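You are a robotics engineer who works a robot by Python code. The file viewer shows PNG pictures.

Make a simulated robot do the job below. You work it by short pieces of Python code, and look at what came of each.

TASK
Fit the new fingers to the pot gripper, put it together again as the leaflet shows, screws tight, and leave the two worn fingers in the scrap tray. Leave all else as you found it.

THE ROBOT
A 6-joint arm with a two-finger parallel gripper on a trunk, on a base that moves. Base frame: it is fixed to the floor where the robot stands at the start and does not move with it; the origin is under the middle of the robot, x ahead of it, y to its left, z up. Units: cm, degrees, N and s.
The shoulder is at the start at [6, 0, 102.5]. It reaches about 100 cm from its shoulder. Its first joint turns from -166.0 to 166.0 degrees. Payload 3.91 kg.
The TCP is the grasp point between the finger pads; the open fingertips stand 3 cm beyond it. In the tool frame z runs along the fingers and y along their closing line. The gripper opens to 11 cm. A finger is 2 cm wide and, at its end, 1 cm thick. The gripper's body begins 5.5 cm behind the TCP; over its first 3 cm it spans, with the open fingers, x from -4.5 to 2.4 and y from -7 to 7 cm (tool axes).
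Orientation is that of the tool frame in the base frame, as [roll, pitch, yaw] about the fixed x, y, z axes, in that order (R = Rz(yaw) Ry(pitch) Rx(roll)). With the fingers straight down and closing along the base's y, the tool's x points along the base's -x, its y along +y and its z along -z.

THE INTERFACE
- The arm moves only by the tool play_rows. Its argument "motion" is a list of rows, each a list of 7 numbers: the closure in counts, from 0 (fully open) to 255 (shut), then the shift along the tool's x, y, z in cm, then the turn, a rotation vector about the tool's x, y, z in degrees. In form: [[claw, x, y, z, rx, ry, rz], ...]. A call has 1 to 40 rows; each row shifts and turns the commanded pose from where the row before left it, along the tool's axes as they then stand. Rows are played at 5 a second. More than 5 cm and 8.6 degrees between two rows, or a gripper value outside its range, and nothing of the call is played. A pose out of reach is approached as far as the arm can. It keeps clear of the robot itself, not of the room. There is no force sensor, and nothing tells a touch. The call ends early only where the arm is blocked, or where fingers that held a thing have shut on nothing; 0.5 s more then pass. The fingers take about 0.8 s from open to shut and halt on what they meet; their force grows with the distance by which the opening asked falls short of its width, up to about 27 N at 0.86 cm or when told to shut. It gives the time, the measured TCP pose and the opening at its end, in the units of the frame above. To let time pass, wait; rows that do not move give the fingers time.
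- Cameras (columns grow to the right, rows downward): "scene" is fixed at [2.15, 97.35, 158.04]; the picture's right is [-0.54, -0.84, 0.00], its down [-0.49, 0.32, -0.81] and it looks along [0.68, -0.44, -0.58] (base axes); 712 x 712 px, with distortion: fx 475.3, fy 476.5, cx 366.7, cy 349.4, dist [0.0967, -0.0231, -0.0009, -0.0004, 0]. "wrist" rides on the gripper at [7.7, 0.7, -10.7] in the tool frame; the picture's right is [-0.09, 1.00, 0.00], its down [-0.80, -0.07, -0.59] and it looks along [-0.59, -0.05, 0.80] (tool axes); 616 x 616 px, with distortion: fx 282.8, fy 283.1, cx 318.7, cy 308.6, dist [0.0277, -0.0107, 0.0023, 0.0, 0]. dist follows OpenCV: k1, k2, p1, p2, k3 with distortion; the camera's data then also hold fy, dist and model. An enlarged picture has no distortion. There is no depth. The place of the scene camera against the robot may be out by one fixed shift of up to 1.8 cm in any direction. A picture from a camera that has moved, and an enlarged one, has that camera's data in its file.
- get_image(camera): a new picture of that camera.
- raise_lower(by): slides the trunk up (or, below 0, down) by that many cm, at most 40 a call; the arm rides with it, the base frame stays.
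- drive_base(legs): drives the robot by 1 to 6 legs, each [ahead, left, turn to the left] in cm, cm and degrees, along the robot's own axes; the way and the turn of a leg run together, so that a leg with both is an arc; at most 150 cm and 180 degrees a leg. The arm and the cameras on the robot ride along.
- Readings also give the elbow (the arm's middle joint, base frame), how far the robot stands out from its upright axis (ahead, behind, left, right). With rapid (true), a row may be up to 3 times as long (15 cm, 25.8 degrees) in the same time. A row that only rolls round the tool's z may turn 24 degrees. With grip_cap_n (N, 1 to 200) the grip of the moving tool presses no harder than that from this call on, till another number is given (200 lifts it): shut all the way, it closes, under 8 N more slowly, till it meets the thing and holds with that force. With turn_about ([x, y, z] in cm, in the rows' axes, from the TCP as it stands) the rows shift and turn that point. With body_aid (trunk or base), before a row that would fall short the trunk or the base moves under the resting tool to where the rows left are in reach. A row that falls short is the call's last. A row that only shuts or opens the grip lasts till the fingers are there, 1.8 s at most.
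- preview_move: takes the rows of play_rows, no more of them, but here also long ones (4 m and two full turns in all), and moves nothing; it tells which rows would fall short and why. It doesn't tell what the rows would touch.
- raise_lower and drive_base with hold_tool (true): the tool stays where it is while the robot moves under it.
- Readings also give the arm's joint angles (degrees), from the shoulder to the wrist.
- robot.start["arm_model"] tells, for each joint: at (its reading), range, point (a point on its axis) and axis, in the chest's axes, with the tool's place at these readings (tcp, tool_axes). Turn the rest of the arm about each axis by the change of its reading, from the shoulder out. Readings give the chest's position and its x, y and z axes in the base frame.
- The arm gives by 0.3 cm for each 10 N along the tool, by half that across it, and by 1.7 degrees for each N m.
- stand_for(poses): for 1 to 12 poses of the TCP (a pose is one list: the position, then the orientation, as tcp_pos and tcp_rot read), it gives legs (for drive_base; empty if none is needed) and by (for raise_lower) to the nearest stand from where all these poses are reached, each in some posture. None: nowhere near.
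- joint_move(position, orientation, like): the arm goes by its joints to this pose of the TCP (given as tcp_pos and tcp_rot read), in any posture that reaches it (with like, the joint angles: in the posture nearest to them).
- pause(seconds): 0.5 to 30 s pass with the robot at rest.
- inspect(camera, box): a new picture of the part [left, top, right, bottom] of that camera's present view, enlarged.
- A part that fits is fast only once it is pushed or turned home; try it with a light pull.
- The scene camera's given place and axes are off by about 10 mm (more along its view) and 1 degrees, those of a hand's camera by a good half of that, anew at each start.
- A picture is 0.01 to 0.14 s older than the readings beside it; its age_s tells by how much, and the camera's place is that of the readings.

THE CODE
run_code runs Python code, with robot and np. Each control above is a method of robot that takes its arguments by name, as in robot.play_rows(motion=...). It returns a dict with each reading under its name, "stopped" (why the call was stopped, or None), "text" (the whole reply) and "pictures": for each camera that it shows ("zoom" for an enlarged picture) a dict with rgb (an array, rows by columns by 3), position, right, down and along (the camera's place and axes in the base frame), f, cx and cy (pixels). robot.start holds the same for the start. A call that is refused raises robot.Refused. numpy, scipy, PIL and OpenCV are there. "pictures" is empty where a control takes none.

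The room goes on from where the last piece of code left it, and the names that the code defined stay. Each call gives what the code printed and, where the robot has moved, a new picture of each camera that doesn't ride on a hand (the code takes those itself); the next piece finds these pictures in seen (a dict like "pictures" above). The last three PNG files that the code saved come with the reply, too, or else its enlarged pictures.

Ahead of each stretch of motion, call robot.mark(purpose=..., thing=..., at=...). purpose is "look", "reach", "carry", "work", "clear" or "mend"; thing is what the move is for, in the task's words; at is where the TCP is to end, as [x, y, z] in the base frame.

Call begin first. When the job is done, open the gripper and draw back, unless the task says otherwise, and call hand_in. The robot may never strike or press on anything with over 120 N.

Request:
begin()

```text
The code runs in /workdir/runs/start0.
clock: 0.0
tcp_pos: [50.19, -7.59, 112.53]
tcp_rot: [180.0, 0.0, -179.9]
gripper_width: 11.01
joint angles: [1.5, 19.8, 0.0, 80.9, 0.0, 79.4, -1.5]
elbow: [15.46, -0.17, 144.56]
trunk travel left (down, up): [-44.0, 10.0]
robot x, y, heading: [-0.17, -0.16, 0.1]
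stands out: [54.7, 28.0, 28.0, 28.0]
chest position: [0.09, 0.01, 102.52]
chest axes: [[1.0, 0.0, -0.0008], [0.0, 1.0, 0.0001], [0.0008, -0.0001, 1.0]]
at 0 s; pictures: scene
```

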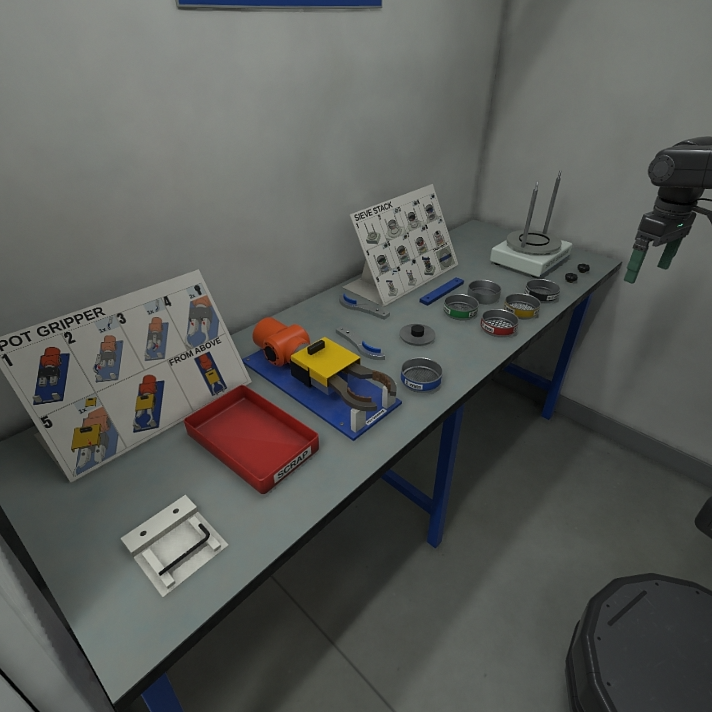

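```python
print(robot.start.keys())
print(robot.start['arm_model'])
from PIL import Image
def sv(p,name):
    Image.fromarray(p['rgb']).save(name)
r=robot.inspect(camera='scene',box=[0,260,260,490]); sv(r['pictures']['zoom'],'a.png'); print(r['text']); print({k:v for k,v in r['pictures']['zoom'].items() if k!='rgb'}, r['pictures']['zoom']['rgb'].shape)
r=robot.inspect(camera='scene',box=[240,280,420,460]); sv(r['pictures']['zoom'],'b.png')
r=robot.inspect(camera='scene',box=[110,480,240,610]); sv(r['pictures']['zoom'],'c.png')
print({k:v for k,v in robot.start['pictures']['scene'].items() if k!='rgb'})
```

```text
dict_keys(['stopped', 'text', 'clock', 'tcp_pos', 'tcp_rot', 'gripper_width', 'joint angles', 'elbow', 'trunk travel left (down, up)', 'robot x, y, heading', 'stands out', 'chest position', 'chest axes', 'pictures', 'arm_model'])
{'at': [1.47, 19.78, 0.0, 80.86, -0.01, 79.36, -1.47], 'range': [[-164.0, 164.0], [-84.0, 118.0], [0.0, 0.0], [2.0, 152.0], [-164.0, 164.0], [-115.0, 115.0], [-172.0, 172.0]], 'point': [[5.93, 0.01, -17.98], [5.92, 0.01, 0.02], [10.28, -0.1, 12.16], [15.73, -0.24, 42.18], [26.13, -0.5, 35.15], [50.02, -7.63, 30.65], [50.03, -7.63, 23.65]], 'axis': [[0.0008, -0.0001, -1.0], [0.0256, 0.9997, -0.0001], [0.0, 0.0, 0.0], [0.0256, 0.9997, -0.0001], [0.9826, -0.0252, -0.1839], [0.0256, 0.9997, -0.0002], [0.0008, -0.0002, -1.0]], 'slides': [False, False, False, False, False, False, False], 'tcp': [50.04, -7.63, 10.15], 'tool_axes': [[-1.0, -0.0001, -0.0008], [-0.0001, 1.0, -0.0002], [0.0008, -0.0002, -1.0]]}
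2.91 times; it has an f, cx and cy of its own
{'position': array([  2.15,  97.35, 158.04]), 'right': array([-0.542 , -0.8404,  0.    ]), 'down': array([-0.4903,  0.3162, -0.8122]), 'along': array([ 0.6825, -0.4402, -0.5834]), 'f': 1381.4, 'cx': 1018.1, 'cy': 283.0, 'age_s': 0.022} (712, 712, 3)
{'position': array([  2.15,  97.35, 158.04]), 'right': array([-0.542 , -0.8404,  0.    ]), 'down': array([-0.4903,  0.3162, -0.8122]), 'along': array([ 0.6825, -0.4402, -0.5834]), 'f': 475.3, 'cx': 366.7, 'cy': 349.4, 'fy': 476.5, 'dist': array([ 0.0967, -0.0231, -0.0009, -0.0004,  0.    ]), 'model': 'radial', 'age_s': 0.022}
at 0 s; pictures: a.png, b.png, c.png
```

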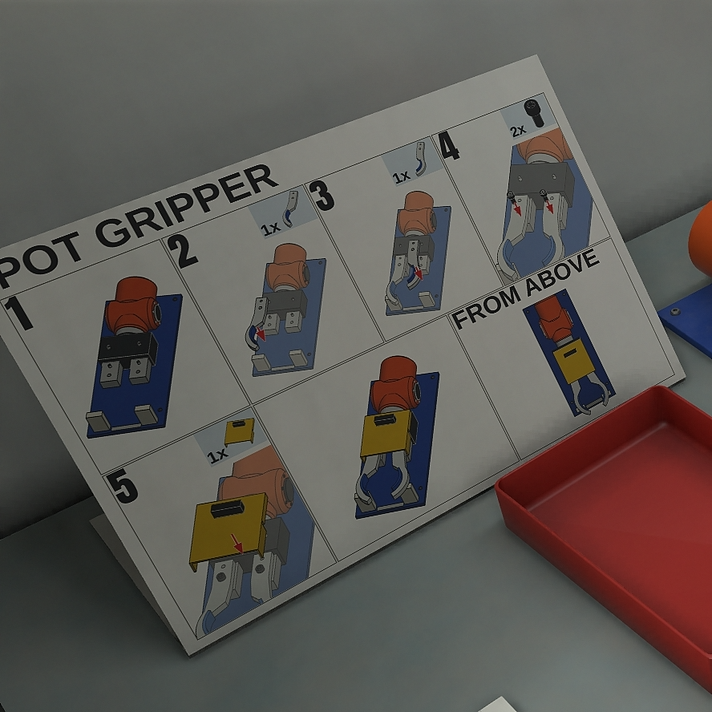

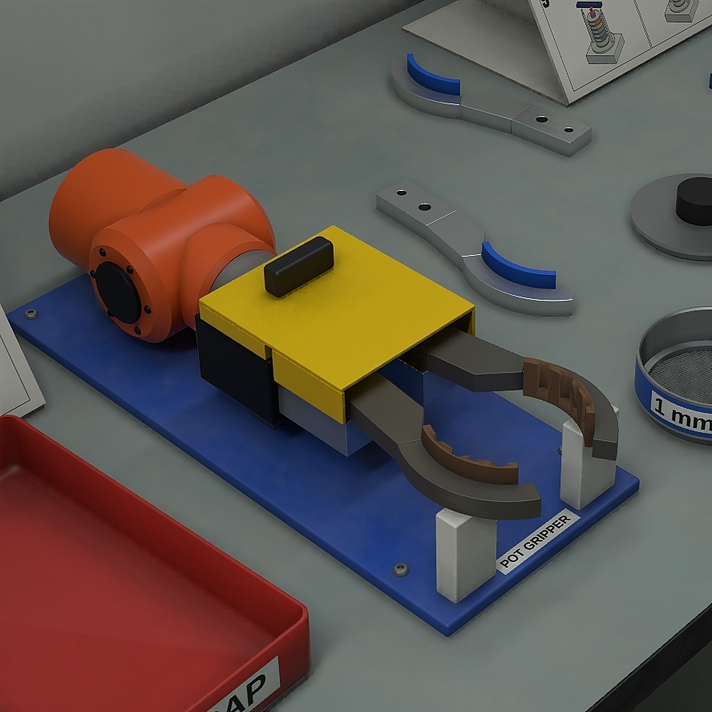

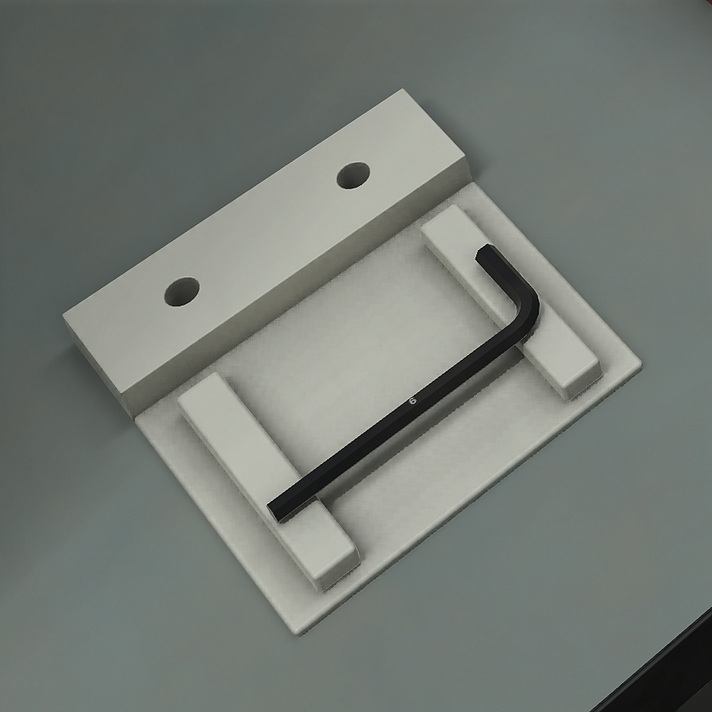

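```python
r=robot.inspect(camera='scene',box=[0,320,130,430]); sv(r['pictures']['zoom'],'a.png')
r=robot.inspect(camera='scene',box=[120,270,240,400]); sv(r['pictures']['zoom'],'b.png')
r=robot.inspect(camera='scene',box=[50,365,180,485]); sv(r['pictures']['zoom'],'c.png')
```

```text
at 0 s; pictures: a.png, b.png, c.png
```

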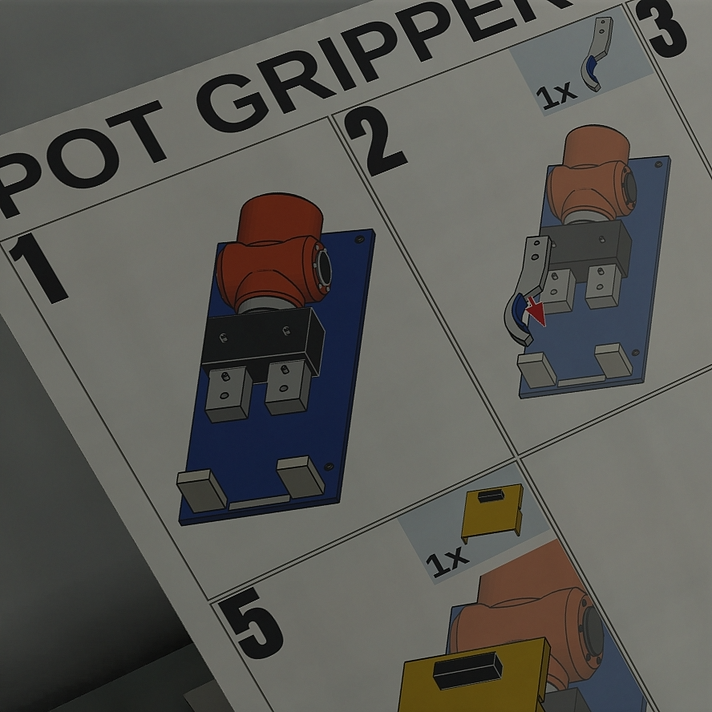

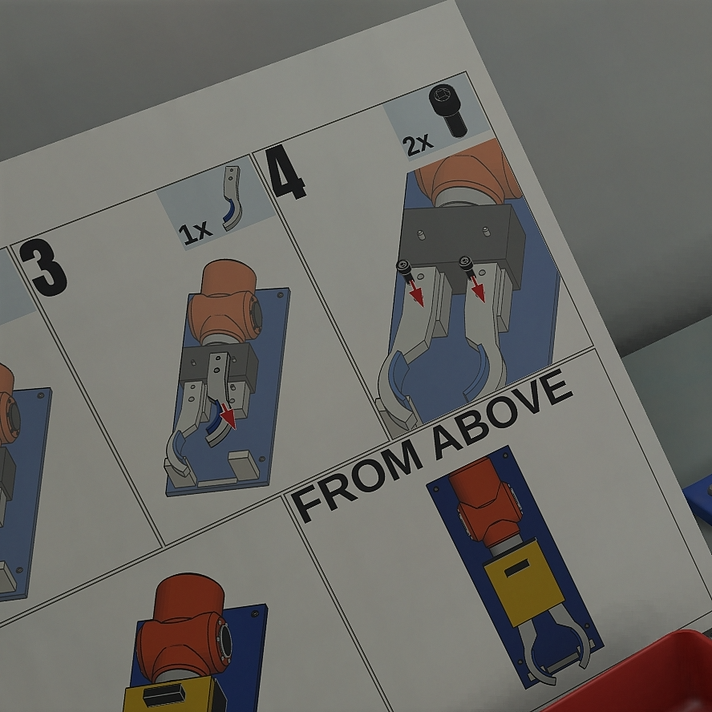

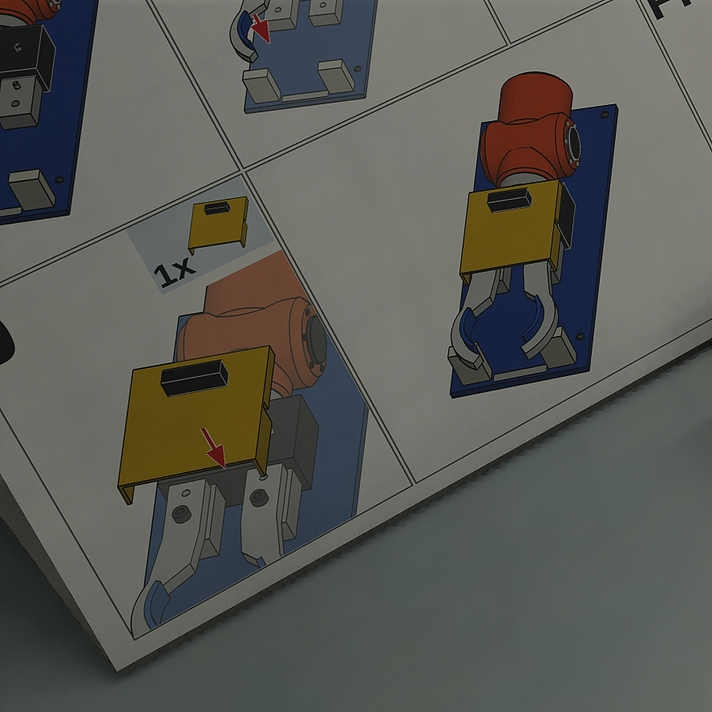

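```python
import cv2
from scipy.spatial.transform import Rotation as Rot
def ray(p,u,v):
    f=p['f']; fy=p.get('fy',f)
    if 'dist' in p and p['dist'] is not None:
        K=np.array([[f,0,p['cx']],[0,fy,p['cy']],[0,0,1]])
        x,y=cv2.undistortPoints(np.array([[[u,v]]],float),K,np.array(p['dist'],float))[0,0]
    else:
        x=(u-p['cx'])/f; y=(v-p['cy'])/fy
    d=np.array(p['right'])*x+np.array(p['down'])*y+np.array(p['along'])
    return np.array(p['position'],float), d/np.linalg.norm(d)
def onz(p,u,v,z):
    o,d=ray(p,u,v); return o+d*(z-o[2])/d[2]
def proj(p,P):
    P=np.atleast_2d(np.array(P,float))-p['position']
    c=np.stack([P@p['right'],P@p['down'],P@p['along']],1)
    f=p['f']; fy=p.get('fy',f)
    K=np.array([[f,0,p['cx']],[0,fy,p['cy']],[0,0,1]])
    d=np.array(p.get('dist',np.zeros(5)),float)
    return cv2.projectPoints(c,np.zeros(3),np.zeros(3),K,d)[0][:,0]
def tri(obs):
    A=np.zeros((3,3));b=np.zeros(3);rs=[]
    for p,u,v in obs:
        o,d=ray(p,u,v);M=np.eye(3)-np.outer(d,d);A+=M;b+=M@o;rs.append((o,M))
    X=np.linalg.solve(A,b)
    return X,[round(float(np.linalg.norm(M@(X-o))),3) for o,M in rs]
np.set_printoptions(precision=2,suppress=True,linewidth=150)
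S0=robot.start['pictures']['scene']
for uv in [(435,547),(548,418)]:
    print(onz(S0,*uv,0))
for z in (70,75,80,85,90):
    print(z,[onz(S0,*uv,z) for uv in [(115,703),(622,262),(471,219),(354,440),(401,404),(243,360),(163,596)]])
r=robot.get_image(camera='wrist'); W0=r['pictures']['wrist']; sv(W0,'a.png'); print({k:v for k,v in W0.items() if k!='rgb'})
r=robot.inspect(camera='scene',box=[400,200,712,560]); sv(r['pictures']['zoom'],'b.png')
r=robot.inspect(camera='scene',box=[580,130,712,300]); sv(r['pictures']['zoom'],'c.png')
```

```text
[72.23 23.07  0.  ]
[ 94.66 -63.53   0.  ]
70 [array([ 48.67, 112.77,  70.  ]), array([ 99.8 , -90.55,  70.  ]), array([170.96, -74.01,  70.  ]), array([74.26, 54.62, 70.  ]), array([78.6 , 36.88, 70.  ]), array([120.98,  65.74,  70.  ]), array([ 61.01, 103.17,  70.  ])]
75 [array([ 46.02, 111.9 ,  75.  ]), array([ 94.25, -79.88,  75.  ]), array([161.37, -64.28,  75.  ]), array([70.17, 57.05, 75.  ]), array([74.26, 40.31, 75.  ]), array([114.24,  67.54,  75.  ]), array([ 57.67, 102.84,  75.  ])]
80 [array([ 43.38, 111.02,  80.  ]), array([ 88.7 , -69.21,  80.  ]), array([151.78, -54.55,  80.  ]), array([66.07, 59.47, 80.  ]), array([69.92, 43.74, 80.  ]), array([107.49,  69.33,  80.  ]), array([ 54.33, 102.51,  80.  ])]
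85 [array([ 40.74, 110.14,  85.  ]), array([ 83.16, -58.54,  85.  ]), array([142.2 , -44.82,  85.  ]), array([61.98, 61.9 , 85.  ]), array([65.58, 47.18, 85.  ]), array([100.74,  71.13,  85.  ]), array([ 50.98, 102.18,  85.  ])]
90 [array([ 38.1 , 109.27,  90.  ]), array([ 77.61, -47.87,  90.  ]), array([132.61, -35.08,  90.  ]), array([57.88, 64.33, 90.  ]), array([61.24, 50.61, 90.  ]), array([93.99, 72.92, 90.  ]), array([ 47.64, 101.85,  90.  ])]
{'position': array([ 42.5,  -7. , 123.3]), 'right': array([ 0.09,  1.  , -0.  ]), 'down': array([ 0.8 , -0.07,  0.59]), 'along': array([ 0.59, -0.05, -0.8 ]), 'f': 282.8, 'cx': 318.7, 'cy': 308.6, 'fy': 283.1, 'dist': array([ 0.03, -0.01,  0.  ,  0.  ,  0.  ]), 'model': 'radial', 'age_s': 0.021}
at 0 s; pictures: a.png, b.png, c.png
```

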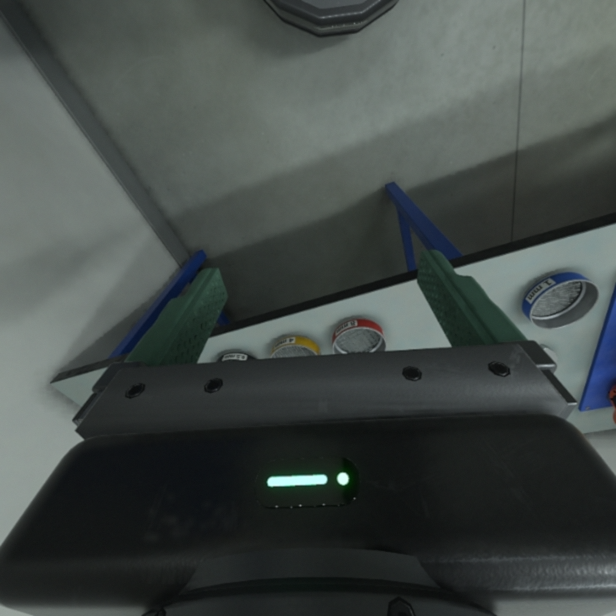

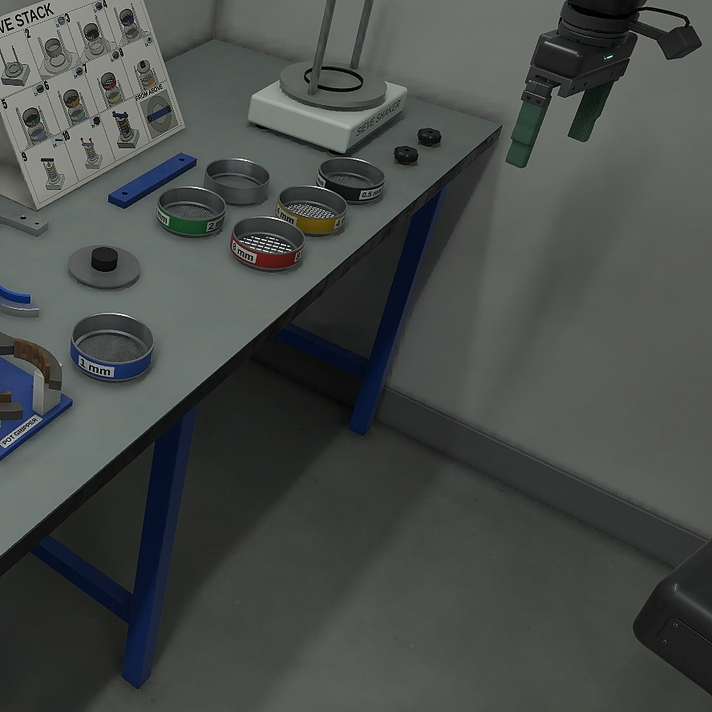

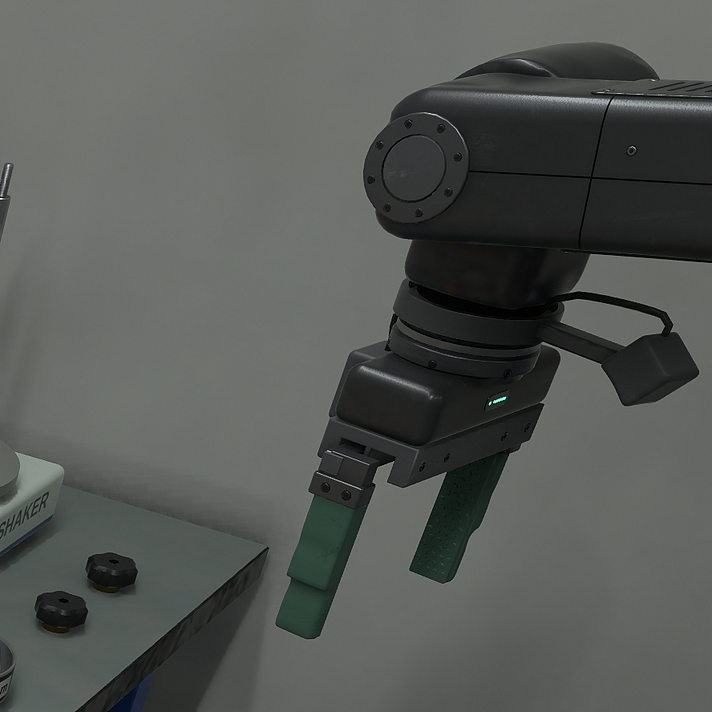

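```python
np.set_printoptions(precision=3,suppress=True,linewidth=150)
print({k:v for k,v in W0.items() if k!='rgb'})
print(tri([(S0,629.5,254),(W0,51,381)]))
print(tri([(S0,435,547),(W0,390,184)]))
print(tri([(S0,548,418),(W0,201,252)]))
r=robot.inspect(camera='wrist',box=[496,250,616,420]); Wz=r['pictures']['zoom']; sv(Wz,'a.png')
r=robot.inspect(camera='scene',box=[340,330,460,450]); Sz=r['pictures']['zoom']; sv(Sz,'b.png')
```

```text
{'position': array([ 42.5,  -7. , 123.3]), 'right': array([ 0.086,  0.996, -0.001]), 'down': array([ 0.802, -0.069,  0.594]), 'along': array([ 0.591, -0.052, -0.805]), 'f': 282.8, 'cx': 318.7, 'cy': 308.6, 'fy': 283.1, 'dist': array([ 0.028, -0.011,  0.002,  0.   ,  0.   ]), 'model': 'radial', 'age_s': 0.021}
(array([ 85.192, -66.183,  84.666]), [0.544, 0.544])
(array([74.235, 20.629, -5.12 ]), [0.255, 0.255])
(array([ 98.543, -70.605,  -6.951]), [0.169, 0.169])
at 0 s; pictures: a.png, b.png
```

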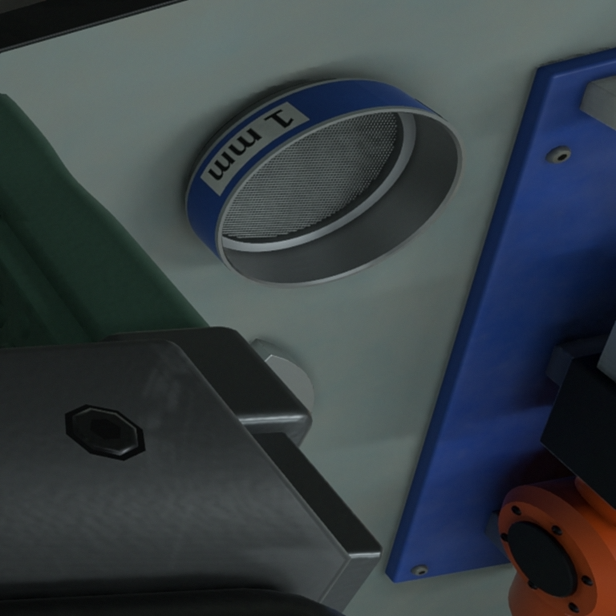

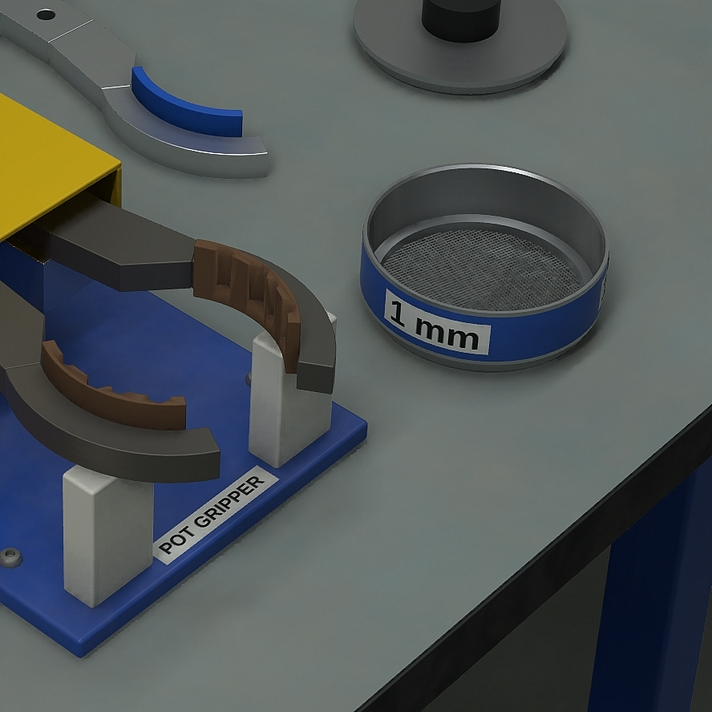

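```python
print(tri([(Sz,367,425),(Wz,545,69)]))
print(tri([(Sz,367,439),(Wz,535,67)]))
print(tri([(Sz,252,379),(Wz,560,155)]))
for z in (78,80,82):
    print(z)
    for n,uv in dict(benchL=(115,703),benchR=(629.5,254),plateFL=(354,440),plateFR=(401,404),plateBL=(243,362),rest=(163,596),rest2=(228,547),rest3=(134,556),tray=(264,494),tray2=(320,448),tray3=(188,437),knob=(316,346),f1=(340,332),f1b=(384,358),f2=(388,314),f2b=(341,295)).items():
        print('  ',n,onz(S0,*uv,z))
```

```text
(array([70.758, 42.795, 79.54 ]), [0.145, 0.145])
(array([70.809, 42.827, 78.927]), [0.014, 0.014])
(array([75.404, 45.453, 80.041]), [0.022, 0.022])
78
   benchL [ 44.44  111.371  78.   ]
   benchR [ 93.634 -81.926  78.   ]
   plateFL [67.712 58.502 78.   ]
   plateFR [71.657 42.37  78.   ]
   plateBL [109.311  68.948  78.   ]
   rest [ 55.665 102.638  78.   ]
   rest2 [58.085 91.046 78.   ]
   rest3 [ 65.663 105.145  78.   ]
   tray [65.17 81.28 78.  ]
   tray2 [69.798 66.123 78.   ]
   tray3 [89.174 89.472 78.   ]
   knob [105.208  48.447  78.   ]
   f1 [107.782  38.876  78.   ]
   f1b [89.667 35.107 78.   ]
   f2 [108.431  20.647  78.   ]
   f2b [127.321  27.09   78.   ]
80
   benchL [ 43.383 111.021  80.   ]
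   benchR [ 91.348 -77.446  80.   ]
   plateFL [66.074 59.472 80.   ]
   plateFR [69.92  43.744 80.   ]
   plateBL [106.633  69.658  80.   ]
   rest [ 54.328 102.506  80.   ]
   rest2 [56.687 91.204 80.   ]
   rest3 [ 64.076 104.95   80.   ]
   tray [63.595 81.681 80.   ]
   tray2 [68.107 66.903 80.   ]
   tray3 [87.    89.669 80.   ]
   knob [102.633  49.669  80.   ]
   f1 [105.143  40.337  80.   ]
   f1b [87.48  36.662 80.   ]
   f2 [105.776  22.564  80.   ]
   f2b [124.193  28.845  80.   ]
82
   benchL [ 42.326 110.67   82.   ]
   benchR [ 89.062 -72.967  82.   ]
   plateFL [64.435 60.443 82.   ]
   plateFR [68.183 45.118 82.   ]
   plateBL [103.956  70.367  82.   ]
   rest [ 52.991 102.374  82.   ]
   rest2 [55.289 91.361 82.   ]
   rest3 [ 62.489 104.755  82.   ]
   tray [62.02  82.083 82.   ]
   tray2 [66.417 67.683 82.   ]
   tray3 [84.825 89.866 82.   ]
   knob [100.058  50.891  82.   ]
   f1 [102.503  41.798  82.   ]
   f1b [85.293 38.218 82.   ]
   f2 [103.12   24.481  82.   ]
   f2b [121.066  30.601  82.   ]
at 0 s; pictures: none, as the robot has not moved
```

```python
def zoom(cam,box,name=None):
    r=robot.inspect(camera=cam,box=[int(round(x)) for x in box]); p=r['pictures']['zoom']
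    if name: sv(p,name)
    return p
Z1=zoom('scene',[280,320,380,420],'a.png')
Z2=zoom('scene',[320,275,410,365],'b.png')
Z3=zoom('scene',[145,510,225,590],'c.png')
print(Z1['f'],Z2['f'],Z3['f'])
```

```text
3393.9 3763.1 4342.9
at 0 s; pictures: a.png, b.png, c.png
```

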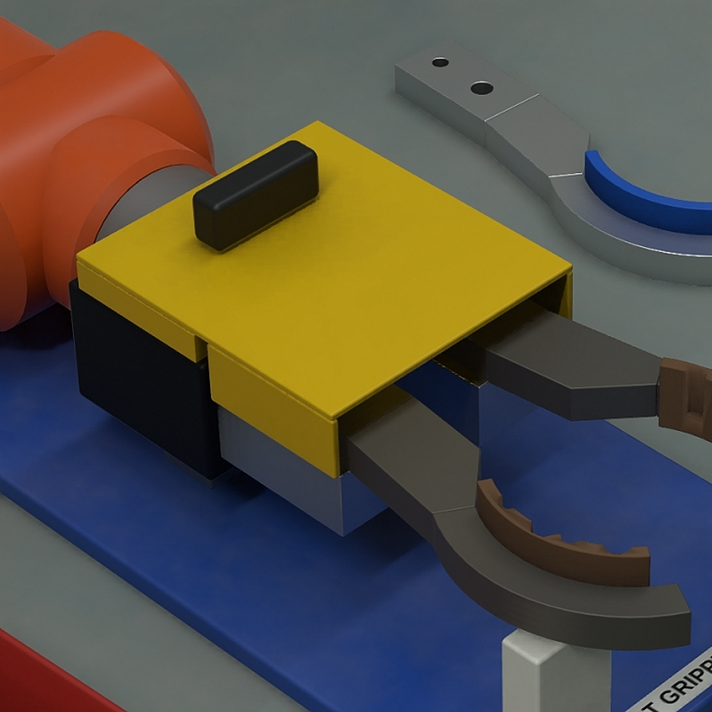

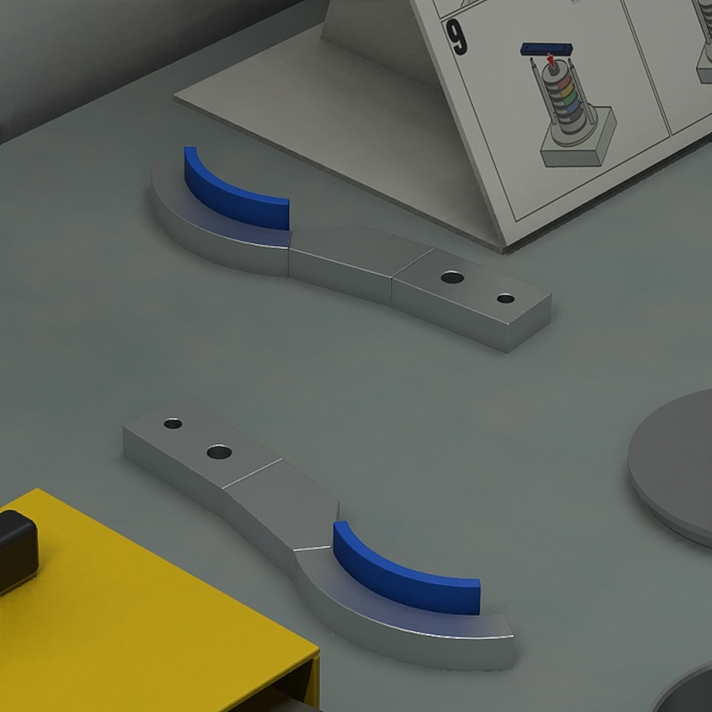

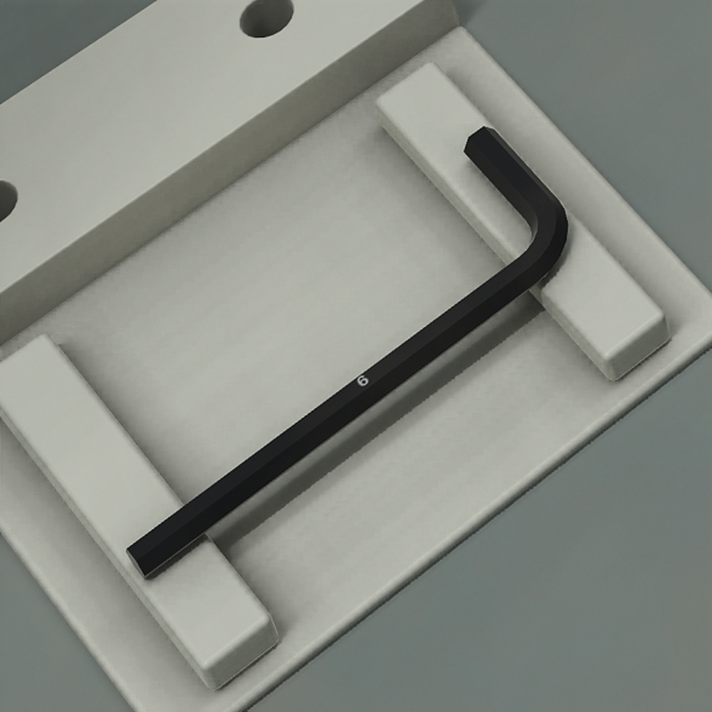

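```python
TH=np.radians(14.3)
def setB(th):
    global TH,A,B,RB
    TH=th;A=np.array([np.cos(TH),np.sin(TH),0]);B=np.array([-np.sin(TH),np.cos(TH),0]);RB=np.stack([A,B,[0,0,1]],1)
setB(TH)
toB=lambda P:np.array(P,float)@RB
frB=lambda p:np.array(p,float)@RB.T
def vert(p,uvb,uvt,zb):
    P=onz(p,*uvb,zb);o,d=ray(p,*uvt)
    t=((P-o)[:2]@d[:2])/(d[:2]@d[:2]);return (o+t*d)[2]-zb
ZB=78.9
print('plate',vert(Sz,(367,439),(367,424),ZB),vert(Sz,(80,658),(80,642),ZB))
print('post',vert(Sz,(91,607),(92,490),ZB+.8))
print('finger t',vert(Z2,(509,352),(510,324),ZB),'pad',vert(Z2,(480,614),(480,586),ZB+1.2))
for n,uv in dict(h1=(173,423),h2=(219,452),c1=(123,426),c2=(222,488),c3=(283,458),k1=(293,550),k2=(332,547),tip=(513,636)).items(): print('f1',n,toB(onz(Z2,*uv,ZB+1.2)))
for n,uv in dict(h1=(506,298),h2=(452,277),c1=(510,324),c1b=(551,293),c2=(391,278),c3=(434,249),k1=(289,248)).items(): print('f2',n,toB(onz(Z2,*uv,ZB+1.2)))
print('leaf2',toB(onz(Z2,505,252,ZB)),toB(onz(Z2,174,98,ZB)))
for z in (86.5,87.5):
  print(z,[toB(onz(Z1,*uv,z)) for uv in [(77,256),(317,121),(573,267),(333,416),(218,251),(319,196),(196,236)]])
print('knob h',vert(Z1,(218,251),(216,205),87.2),'skirt',vert(Z1,(335,477),(333,416),85.2),'rear',vert(Z1,(79,284),(77,256),86.2))
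print('old f',[toB(onz(Z1,*uv,85.5)) for uv in [(434,513),(477,506),(690,613),(573,388),(660,384)]])
print('rail h',vert(Z3,(215,690),(211,668),ZB+.3))
print('key',[toB(onz(Z3,*uv,ZB+1.6)) for uv in [(138,562),(362,383),(575,228),(476,141)]])
print('leaf1',[toB(onz(S0,*uv,ZB)) for uv in [(71,482),(251,382),(35,432)]])
print('tray',[toB(onz(S0,*uv,ZB+3.5)) for uv in [(262,482),(320,436),(243,385),(184,420)]])
print('edge',[toB(onz(S0,*uv,ZB)) for uv in [(115,703),(629.5,254),(471,219),(0,440)]])

AM=robot.start['arm_model']
def fk(q,full=False):
    R=np.eye(3);t=np.zeros(3);pts=[]
    for i in range(7):
        ax=np.array(AM['axis'][i]);pt=np.array(AM['point'][i])
        pts.append(R@pt+t)
        if np.linalg.norm(ax)<.5: continue
        Ri=Rot.from_rotvec(ax/np.linalg.norm(ax)*np.radians(q[i]-AM['at'][i])).as_matrix()
        t=R@(pt-Ri@pt)+t;R=R@Ri
    P=R@np.array(AM['tcp'])+t;Rt=R@np.array(AM['tool_axes']).T
    return (P,Rt,pts) if full else (P,Rt)
from scipy.optimize import least_squares
IDX=[0,1,3,4,5,6]
LO=np.array([AM['range'][i][0] for i in IDX]);HI=np.array([AM['range'][i][1] for i in IDX])
def ik(P,R,q0,chest,Rc):
    Pc=Rc.T@(np.array(P)-chest);Rr=Rc.T@R
    def res(x):
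        q=np.zeros(7);q[IDX]=x;p,r=fk(q)
        return np.r_[p-Pc,30*Rot.from_matrix(r@Rr.T).as_rotvec()]
    s=least_squares(res,np.clip(np.array(q0,float)[IDX],LO+.01,HI-.01),bounds=(LO,HI))
    q=np.zeros(7);q[IDX]=s.x
    return q,np.linalg.norm(s.fun)
print(fk(AM['at']))
```

```text
plate 0.8261725848649064 0.8604363900394532
post 6.083582479252641
finger t 1.2964349924929621 pad 1.2111294452947448
f1 h1 [112.639  11.553  80.1  ]
f1 h2 [109.972  11.776  80.1  ]
f1 c1 [113.875  12.983  80.1  ]
f1 c2 [108.205  13.402  80.1  ]
f1 c3 [107.939  10.439  80.1  ]
f1 k1 [103.537  14.486  80.1  ]
f1 k2 [102.637  13.395  80.1  ]
f1 tip [94.305 13.027 80.1  ]
f2 h1 [109.391  -3.839  80.1  ]
f2 h2 [112.043  -3.582  80.1  ]
f2 c1 [107.982  -2.469  80.1  ]
f2 c1b [108.329  -5.347  80.1  ]
f2 c2 [113.783  -1.861  80.1  ]
f2 c3 [114.046  -4.724  80.1  ]
f2 k1 [118.413  -0.778  80.1  ]
leaf2 [113.097  -8.05   78.9  ] [132.513  -8.119  78.9  ]
86.5 [array([106.011,  35.915,  86.5  ]), array([106.017,  24.3  ,  86.5  ]), array([92.674, 24.421, 86.5  ]), array([92.812, 35.893, 86.5  ]), array([102.571,  32.313,  86.5  ]), array([102.41 ,  27.566,  86.5  ]), array([103.826,  32.245,  86.5  ])]
87.5 [array([104.894,  36.724,  87.5  ]), array([104.9  ,  25.272,  87.5  ]), array([91.744, 25.391, 87.5  ]), array([91.88 , 36.703, 87.5  ]), array([101.503,  33.173,  87.5  ]), array([101.344,  28.492,  87.5  ]), array([102.74 ,  33.105,  87.5  ])]
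knob h 1.9838864677460037 skirt 2.5984957695288387 rear 1.2198108526532678
old f [array([87.685, 36.273, 85.5  ]), array([86.904, 35.072, 85.5  ]), array([78.373, 34.166, 85.5  ]), array([88.843, 28.471, 85.5  ]), array([86.814, 26.288, 85.5  ])]
rail h 0.6732969402535076
key [array([81.375, 84.659, 80.5  ]), array([81.578, 79.89 , 80.5  ]), array([81.488, 75.212, 80.5  ]), array([84.698, 75.482, 80.5  ])]
leaf1 [array([113.536,  86.661,  78.9  ]), array([113.225,  44.062,  78.9  ]), array([133.718,  86.344,  78.9  ])]
tray [array([82.641, 62.942, 82.4  ]), array([83.333, 47.089, 82.4  ]), array([109.854,  48.266,  82.4  ]), array([109.307,  64.161,  82.4  ])]
edge [array([70.072, 96.908, 78.9  ]), array([  69.998, -100.307,   78.9  ]), array([135.122, -92.945,  78.9  ]), array([136.495,  91.999,  78.9  ])]
(array([50.04, -7.63, 10.15]), array([[-1.   , -0.   ,  0.001],
       [-0.   ,  1.   , -0.   ],
       [-0.001, -0.   , -1.   ]]))
at 0 s; pictures: none, as the robot has not moved
```

```python
tgt=frB([42,28,0]);h=np.radians(14.3/2)
v=Rot.from_euler('z',-h).apply(tgt)/(np.sin(h)/h);print(v)
robot.mark(purpose='reach',thing='cover of the pot gripper',at=list(map(float,frB([92,20.4,112.5]))))
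r=robot.drive_base(legs=[[float(v[0]),float(v[1]),14.3]]);print(r['text'])
print(toB(r['tcp_pos']),toB(r['chest position']))
r=robot.get_image(camera='wrist');W1=r['pictures']['wrist'];sv(W1,'a.png');print(r.keys());print({k:v for k,v in W1.items() if k!='rgb'})
```

```text
[38.288 33.096  0.   ]
clock: 3.2
tcp_pos: [84.15, 42.82, 112.38]
tcp_rot: [-180.0, -0.1, -165.5]
gripper_width: 11.01
joint angles: [1.5, 19.8, 0.0, 80.8, 0.0, 79.5, -1.5]
elbow: [48.83, 41.24, 144.67]
trunk travel left (down, up): [-44.0, 10.0]
robot x, y, heading: [33.98, 37.29, 14.5]
stands out: [54.7, 28.0, 28.0, 28.0]
chest position: [33.64, 37.67, 102.37]
chest axes: [[0.9682, 0.2502, -0.0009], [-0.2502, 0.9682, 0.0001], [0.0008, 0.0002, 1.0]]
[ 92.119  20.708 112.38 ] [ 41.902  28.194 102.37 ]
dict_keys(['stopped', 'text', 'taken', 'pictures'])
{'position': array([ 76.39,  41.51, 123.29]), 'right': array([-0.164,  0.987,  0.001]), 'down': array([0.795, 0.131, 0.593]), 'along': array([ 0.585,  0.097, -0.805]), 'f': 282.8, 'cx': 318.7, 'cy': 308.6, 'fy': 283.1, 'dist': array([ 0.028, -0.011,  0.002,  0.   ,  0.   ]), 'model': 'radial', 'age_s': 0.027}
at 3 s; pictures: scene, a.png
```

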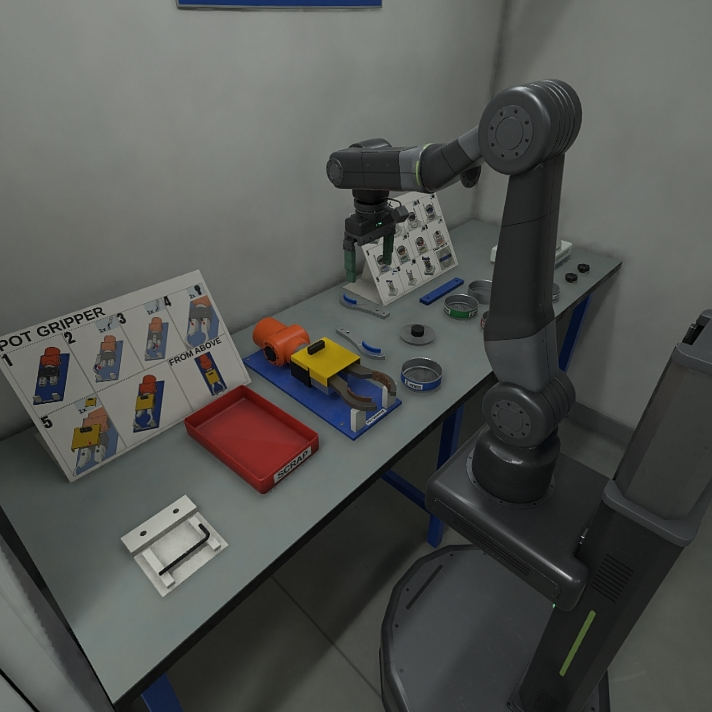

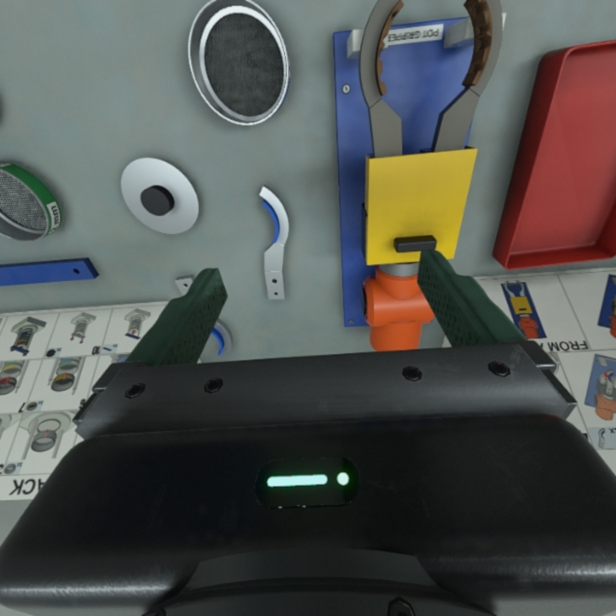

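```python
import pickle,os
ST={'tcp_pos':[84.15,42.82,112.38],'tcp_rot':[-180.0,-0.1,-165.5],'joint angles':[1.5,19.8,0,80.8,0,79.5,-1.5],'chest position':[33.64,37.67,102.37],'chest axes':[[0.9682,0.2502,-0.0009],[-0.2502,0.9682,0.0001],[0.0008,0.0002,1.0]],'gripper_width':11.01}
DB={}
def shot(name,cam,box=None,file=None):
    p=zoom(cam,box) if box is not None else robot.get_image(camera=cam)['pictures'][cam]
    p=dict(p);p['cam']=cam;p['tcp']=np.array(ST['tcp_pos']);p['rot']=np.array(ST['tcp_rot']);DB[name]=p
    if file: sv(p,file)
    return p
def Rof(rpy): return Rot.from_euler('xyz',rpy,degrees=True).as_matrix()
def camR(p): return np.stack([p['right'],p['down'],p['along']],1)
np.set_printoptions(precision=4)
for W,P,rp in [(W0,robot.start['tcp_pos'],robot.start['tcp_rot']),(W1,ST['tcp_pos'],ST['tcp_rot'])]:
    R=Rof(rp);print(R.T@(W['position']-np.array(P)),'\n',(R.T@camR(W)).T)
np.set_printoptions(precision=3)
shot('w1','wrist')
shot('w1a','wrist',[345,135,495,285],'a.png')
shot('w1b','wrist',[325,0,515,190],'b.png')
shot('w1c','wrist',[160,175,310,325],'c.png')
shot('w1d','wrist',[320,230,470,380])
shot('w1e','wrist',[160,250,280,370]);
```

```text
[  7.689    0.6034 -10.77  ] 
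 [[-0.0877  0.9961  0.0009]
 [-0.8016 -0.0701 -0.5938]
 [-0.5913 -0.0527  0.8047]]
[  7.8599   0.6747 -10.8963] 
 [[-0.0887  0.996  -0.0008]
 [-0.8012 -0.0719 -0.594 ]
 [-0.5917 -0.0522  0.8045]]
at 3 s; pictures: a.png, b.png, c.png
```

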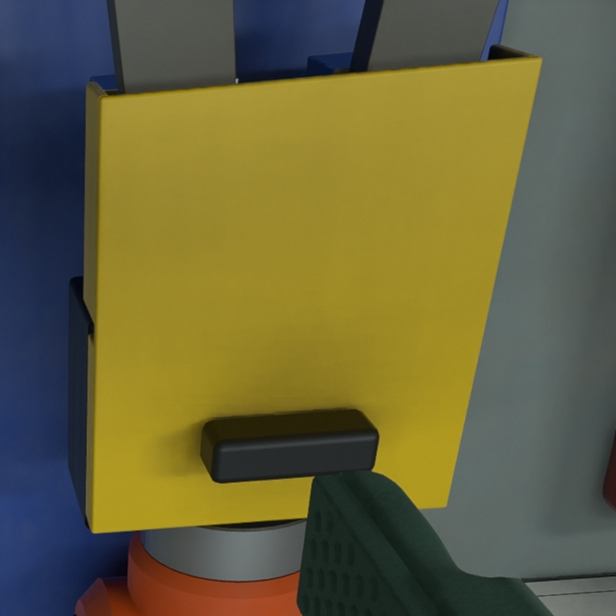

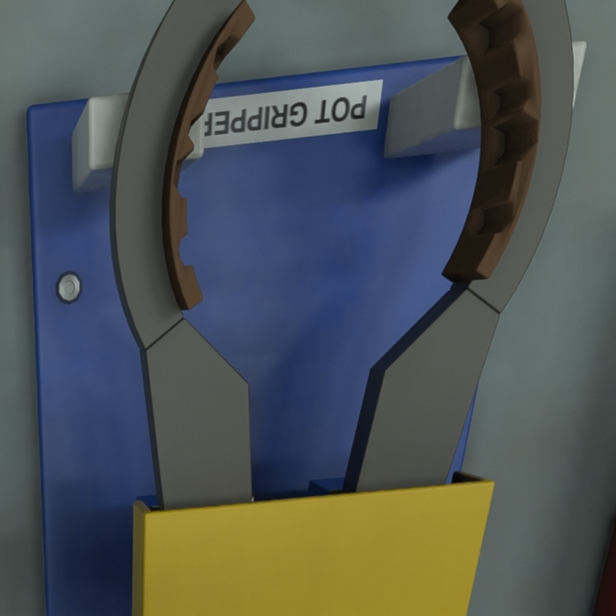

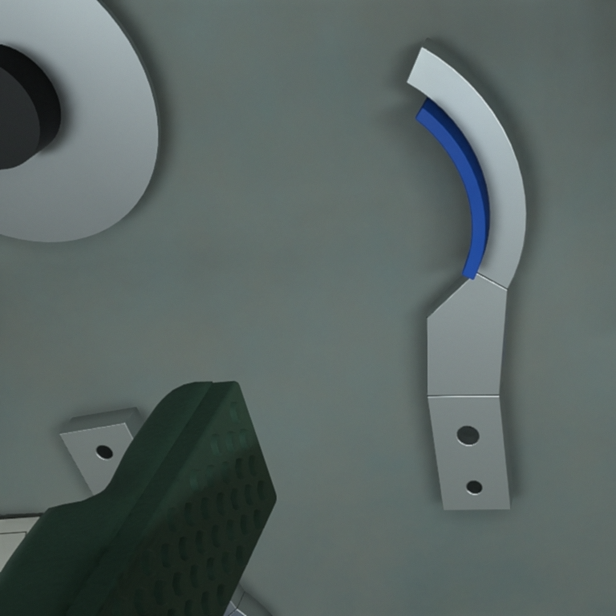

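```python
DB['Z1']=dict(Z1,cam='scene');DB['Z2']=dict(Z2,cam='scene');DB['Z3']=dict(Z3,cam='scene');DB['Sz']=dict(Sz,cam='scene');DB['Wz']=dict(Wz,cam='wrist');DB['S0']=dict(S0,cam='scene');DB['W0']=dict(W0,cam='wrist')
OBS={
'covFR':[('Z1',573,267),('w1a',101,97)],
'covFL':[('Z1',333,416),('w1a',542,58)],
'covBL':[('Z1',77,256),('w1a',447,507)],
'covBR':[('Z1',317,121),('w1a',93,533)],
'f1h1':[('Z2',173,423),('w1c',474.5,487)],
'f1h2':[('Z2',219,452),('w1c',468,435)],
'f1c2':[('Z2',222,488),('w1c',499,395)],
'f1c3':[('Z2',283,458),('w1c',428,396)],
'f1k1':[('Z2',293,550),('w1c',507,290)],
'f1tip':[('Z2',513,636),('w1c',422,47)],
'f2h1':[('Z2',506,298),('w1c',104.5,452)],
'f2c1':[('Z2',510,324),('w1c',126,423)],
'oLk':[('Z1',434,513),('w1b',500,313)],
'oRi':[('Z1',573,388),('w1b',249,383)],
'bolt1':[('Wz',560,155),('w1b',68.5,287)],
'plFR':[('Sz',367,425),('Wz',543,68),('w1b',28,106)],
}
for k,o in OBS.items():
    X,e=tri([(DB[n],u,v) for n,u,v in o]);print(k,toB(X),e)
shot('g0','wrist',[150,240,270,360],'a.png');shot('g1','wrist',[390,230,510,350],'b.png');shot('gs','scene',[315,175,435,295],'c.png');
```

```text
covFR [90.165 26.591 88.852] [0.32, 0.32]
covFL [90.169 37.871 89.006] [0.27, 0.27]
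covBL [102.989  37.906  88.928] [0.225, 0.225]
covBR [103.084  26.542  88.79 ] [0.286, 0.286]
f1h1 [112.458  11.276  79.848] [0.371, 0.371]
f1h2 [109.763  11.491  79.872] [0.385, 0.385]
f1c2 [107.917  13.17   79.933] [0.402, 0.402]
f1c3 [107.687  10.178  79.93 ] [0.387, 0.387]
f1k1 [103.207  14.286  80.01 ] [0.396, 0.396]
f1tip [93.898 12.851 80.167] [0.425, 0.425]
f2h1 [109.253  -4.366  79.858] [0.449, 0.449]
f2c1 [107.854  -2.929  79.89 ] [0.398, 0.398]
oLk [85.737 37.704 87.426] [0.304, 0.304]
oRi [86.905 30.068 87.405] [0.301, 0.301]
bolt1 [83.571 24.696 80.731] [0.039, 0.039]
plFR [78.858 23.764 79.647] [0.443, 0.078, 0.397]
at 3 s; pictures: a.png, b.png, c.png
```

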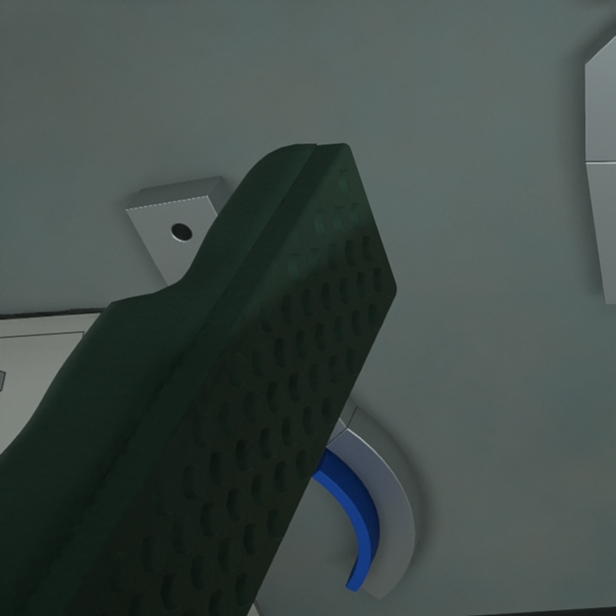

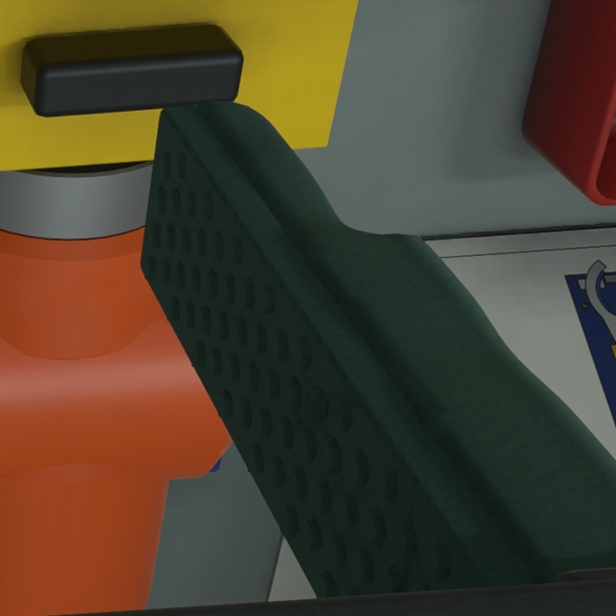

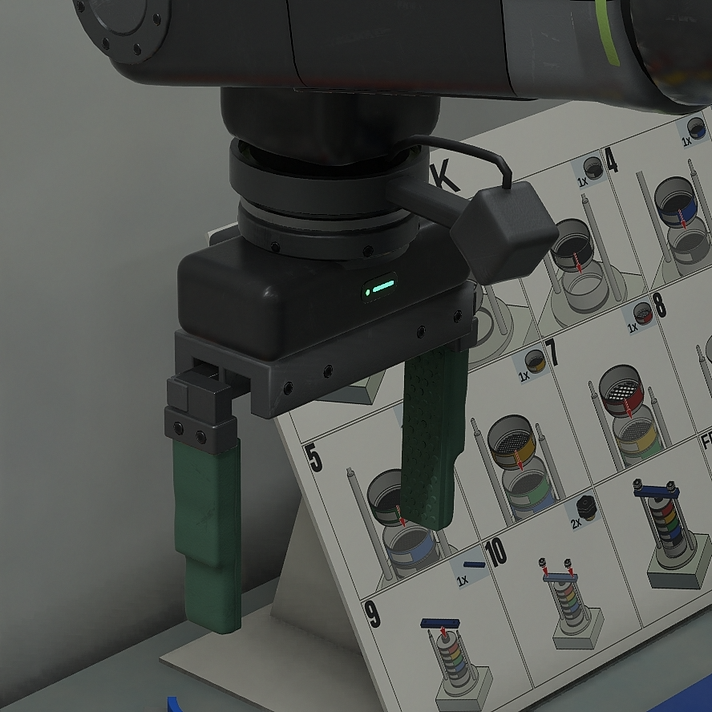

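```python
from scipy.spatial.transform import Slerp
TC=np.array([7.73,0.66,-10.74]); 
RC=Rot.from_matrix(np.array([[-0.0882,0.9961,0.0],[-0.8014,-0.071,-0.5939],[-0.5915,-0.0524,0.8046]]).T).as_matrix()
LOG=[]
def toolpose(p):
    R=Rot.from_matrix(camR(p)).as_matrix()@RC.T
    return np.array(p['position'])-R@TC,R
def meas():
    p=robot.get_image(camera='wrist')['pictures']['wrist'];P,R=toolpose(p);return toB(P),RB.T@R
def Rdown(az):
    # bench frame; az = azimuth of tool x (camera side), degrees from +a
    c,s=np.cos(np.radians(az)),np.sin(np.radians(az));x=np.array([c,s,0]);z=np.array([0,0,-1.]);return np.stack([x,np.cross(z,x),z],1)
cnt=lambda w:float(np.clip(255*(1-w/11.),0,255))
CMD={}
CMD['P'],CMD['R']=meas();CMD['g']=0.
def rows_from(poses,P=None,R=None):
    P=CMD['P'] if P is None else P;R=CMD['R'] if R is None else R;rows=[]
    for p,r,g in poses:
        rows.append([float(g)]+[float(x) for x in R.T@(np.array(p)-P)]+[float(x) for x in Rot.from_matrix(R.T@r).as_rotvec(degrees=True)]);P,R=np.array(p,float),r
    return rows
def plan(wps,v=4.0,w=8.0,blend=1.2,ramp=1.5):
    # wps: (pos,R or None,grip or None[,speed]); corners are rounded, the speed eases in and out
    Ps=[CMD['P']];Rs=[CMD['R']];G=[CMD['g']];T=[0.]
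    for wp in wps:
        p,r,g=wp[:3];vv=wp[3] if len(wp)>3 else v
        r=Rs[-1] if r is None else r;g=G[-1] if g is None else g
        d=max(np.linalg.norm(np.array(p)-Ps[-1])/vv,np.degrees(Rot.from_matrix(Rs[-1].T@r).magnitude())/w,1e-3)
        Ps.append(np.array(p,float));Rs.append(r);G.append(g);T.append(T[-1]+d)
    Ps=np.array(Ps);sl=Slerp(T,Rot.from_matrix(np.array(Rs)));L=T[-1]
    rp=min(ramp,L);n=int(np.ceil(L+rp));out=[]
    for i in range(1,n+1):
        t=i/n*(L+rp)
        s=t*t/(2*rp) if t<rp else (L-(L+rp-t)**2/(2*rp) if t>L else t-rp/2)
        s=min(max(s,0),L);h=min(blend,s,L-s);ss=np.clip(s+np.linspace(-h,h,9),0,L)
        p=np.array([np.interp(ss,T,Ps[:,k]).mean() for k in range(3)])
        out.append((p,sl(ss).mean().as_matrix(),np.interp(s,T,G)))
    return out
def simq(poses,q=None):
    q=np.array(ST['joint angles'] if q is None else q,float);ch=toB(ST['chest position']);Rc=RB.T@np.array(ST['chest axes']).T;Q=[];E=[]
    for p,r,g in poses:
        q,e=ik(p,r,q,ch,Rc);Q.append(q);E.append(e)
    return np.array(Q),max(E)
def report():
    P,R=meas();d=P-CMD['P'];rv=Rot.from_matrix(R@CMD['R'].T).as_rotvec(degrees=True)
    print('t',ST.get('clock'),'P',P,'dev',d,'rot dev',rv,'w',ST['gripper_width'],'q',ST['joint angles'],'stopped',ST.get('stopped'))
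    return P,R
def play(poses,quiet=False,**kw):
    for i in range(0,len(poses),40):
        ch=poses[i:i+40];r=robot.play_rows(motion=rows_from(ch),**kw)
        ST.update({k:v for k,v in r.items() if k!='pictures'})
        CMD['P'],CMD['R'],CMD['g']=np.array(ch[-1][0],float),ch[-1][1],ch[-1][2]
        if r['stopped']: print('STOPPED',r['text']);break
    P,R=meas() if quiet else report()
    LOG.append((toB(r['tcp_pos']),RB.T@Rof(r['tcp_rot']),P,R,CMD['P'].copy(),CMD['R'].copy()))
    if r['stopped']: raise RuntimeError('stopped')
    return r
def grip(g,**kw): return play([(CMD['P'],CMD['R'],g)],**kw)
def mark(purpose,thing,p): robot.mark(purpose=purpose,thing=thing,at=[round(float(x),1) for x in frB(p)])
print(CMD)
ps=plan([([100.4,32.2,99.0],Rdown(270),cnt(4.0))])
Q,e=simq(ps);print(len(ps),e,Q[-1])
mark('reach','cover of the pot gripper',[100.4,32.2,92.2])
r=play(ps);print(r['pictures'].keys())
shot('w2','wrist',None,'a.png');
```

```text
{'P': array([ 91.992,  20.726, 112.538]), 'R': array([[-1.   , -0.003, -0.001],
       [-0.003,  1.   ,  0.001],
       [ 0.001,  0.001, -1.   ]]), 'g': 0.0}
13 2.0875161361897338e-10 [-11.223  37.268   0.     78.456  -0.002  64.272 -78.584]
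t 7.3 P [100.408  31.913  98.963] dev [ 0.008 -0.287 -0.037] rot dev [ 0.162 -0.104  0.127] w 3.92 q [-11.2, 37.1, 0.0, 78.8, 0.1, 64.0, -78.8] stopped None
dict_keys([])
at 7 s; pictures: scene, a.png
```

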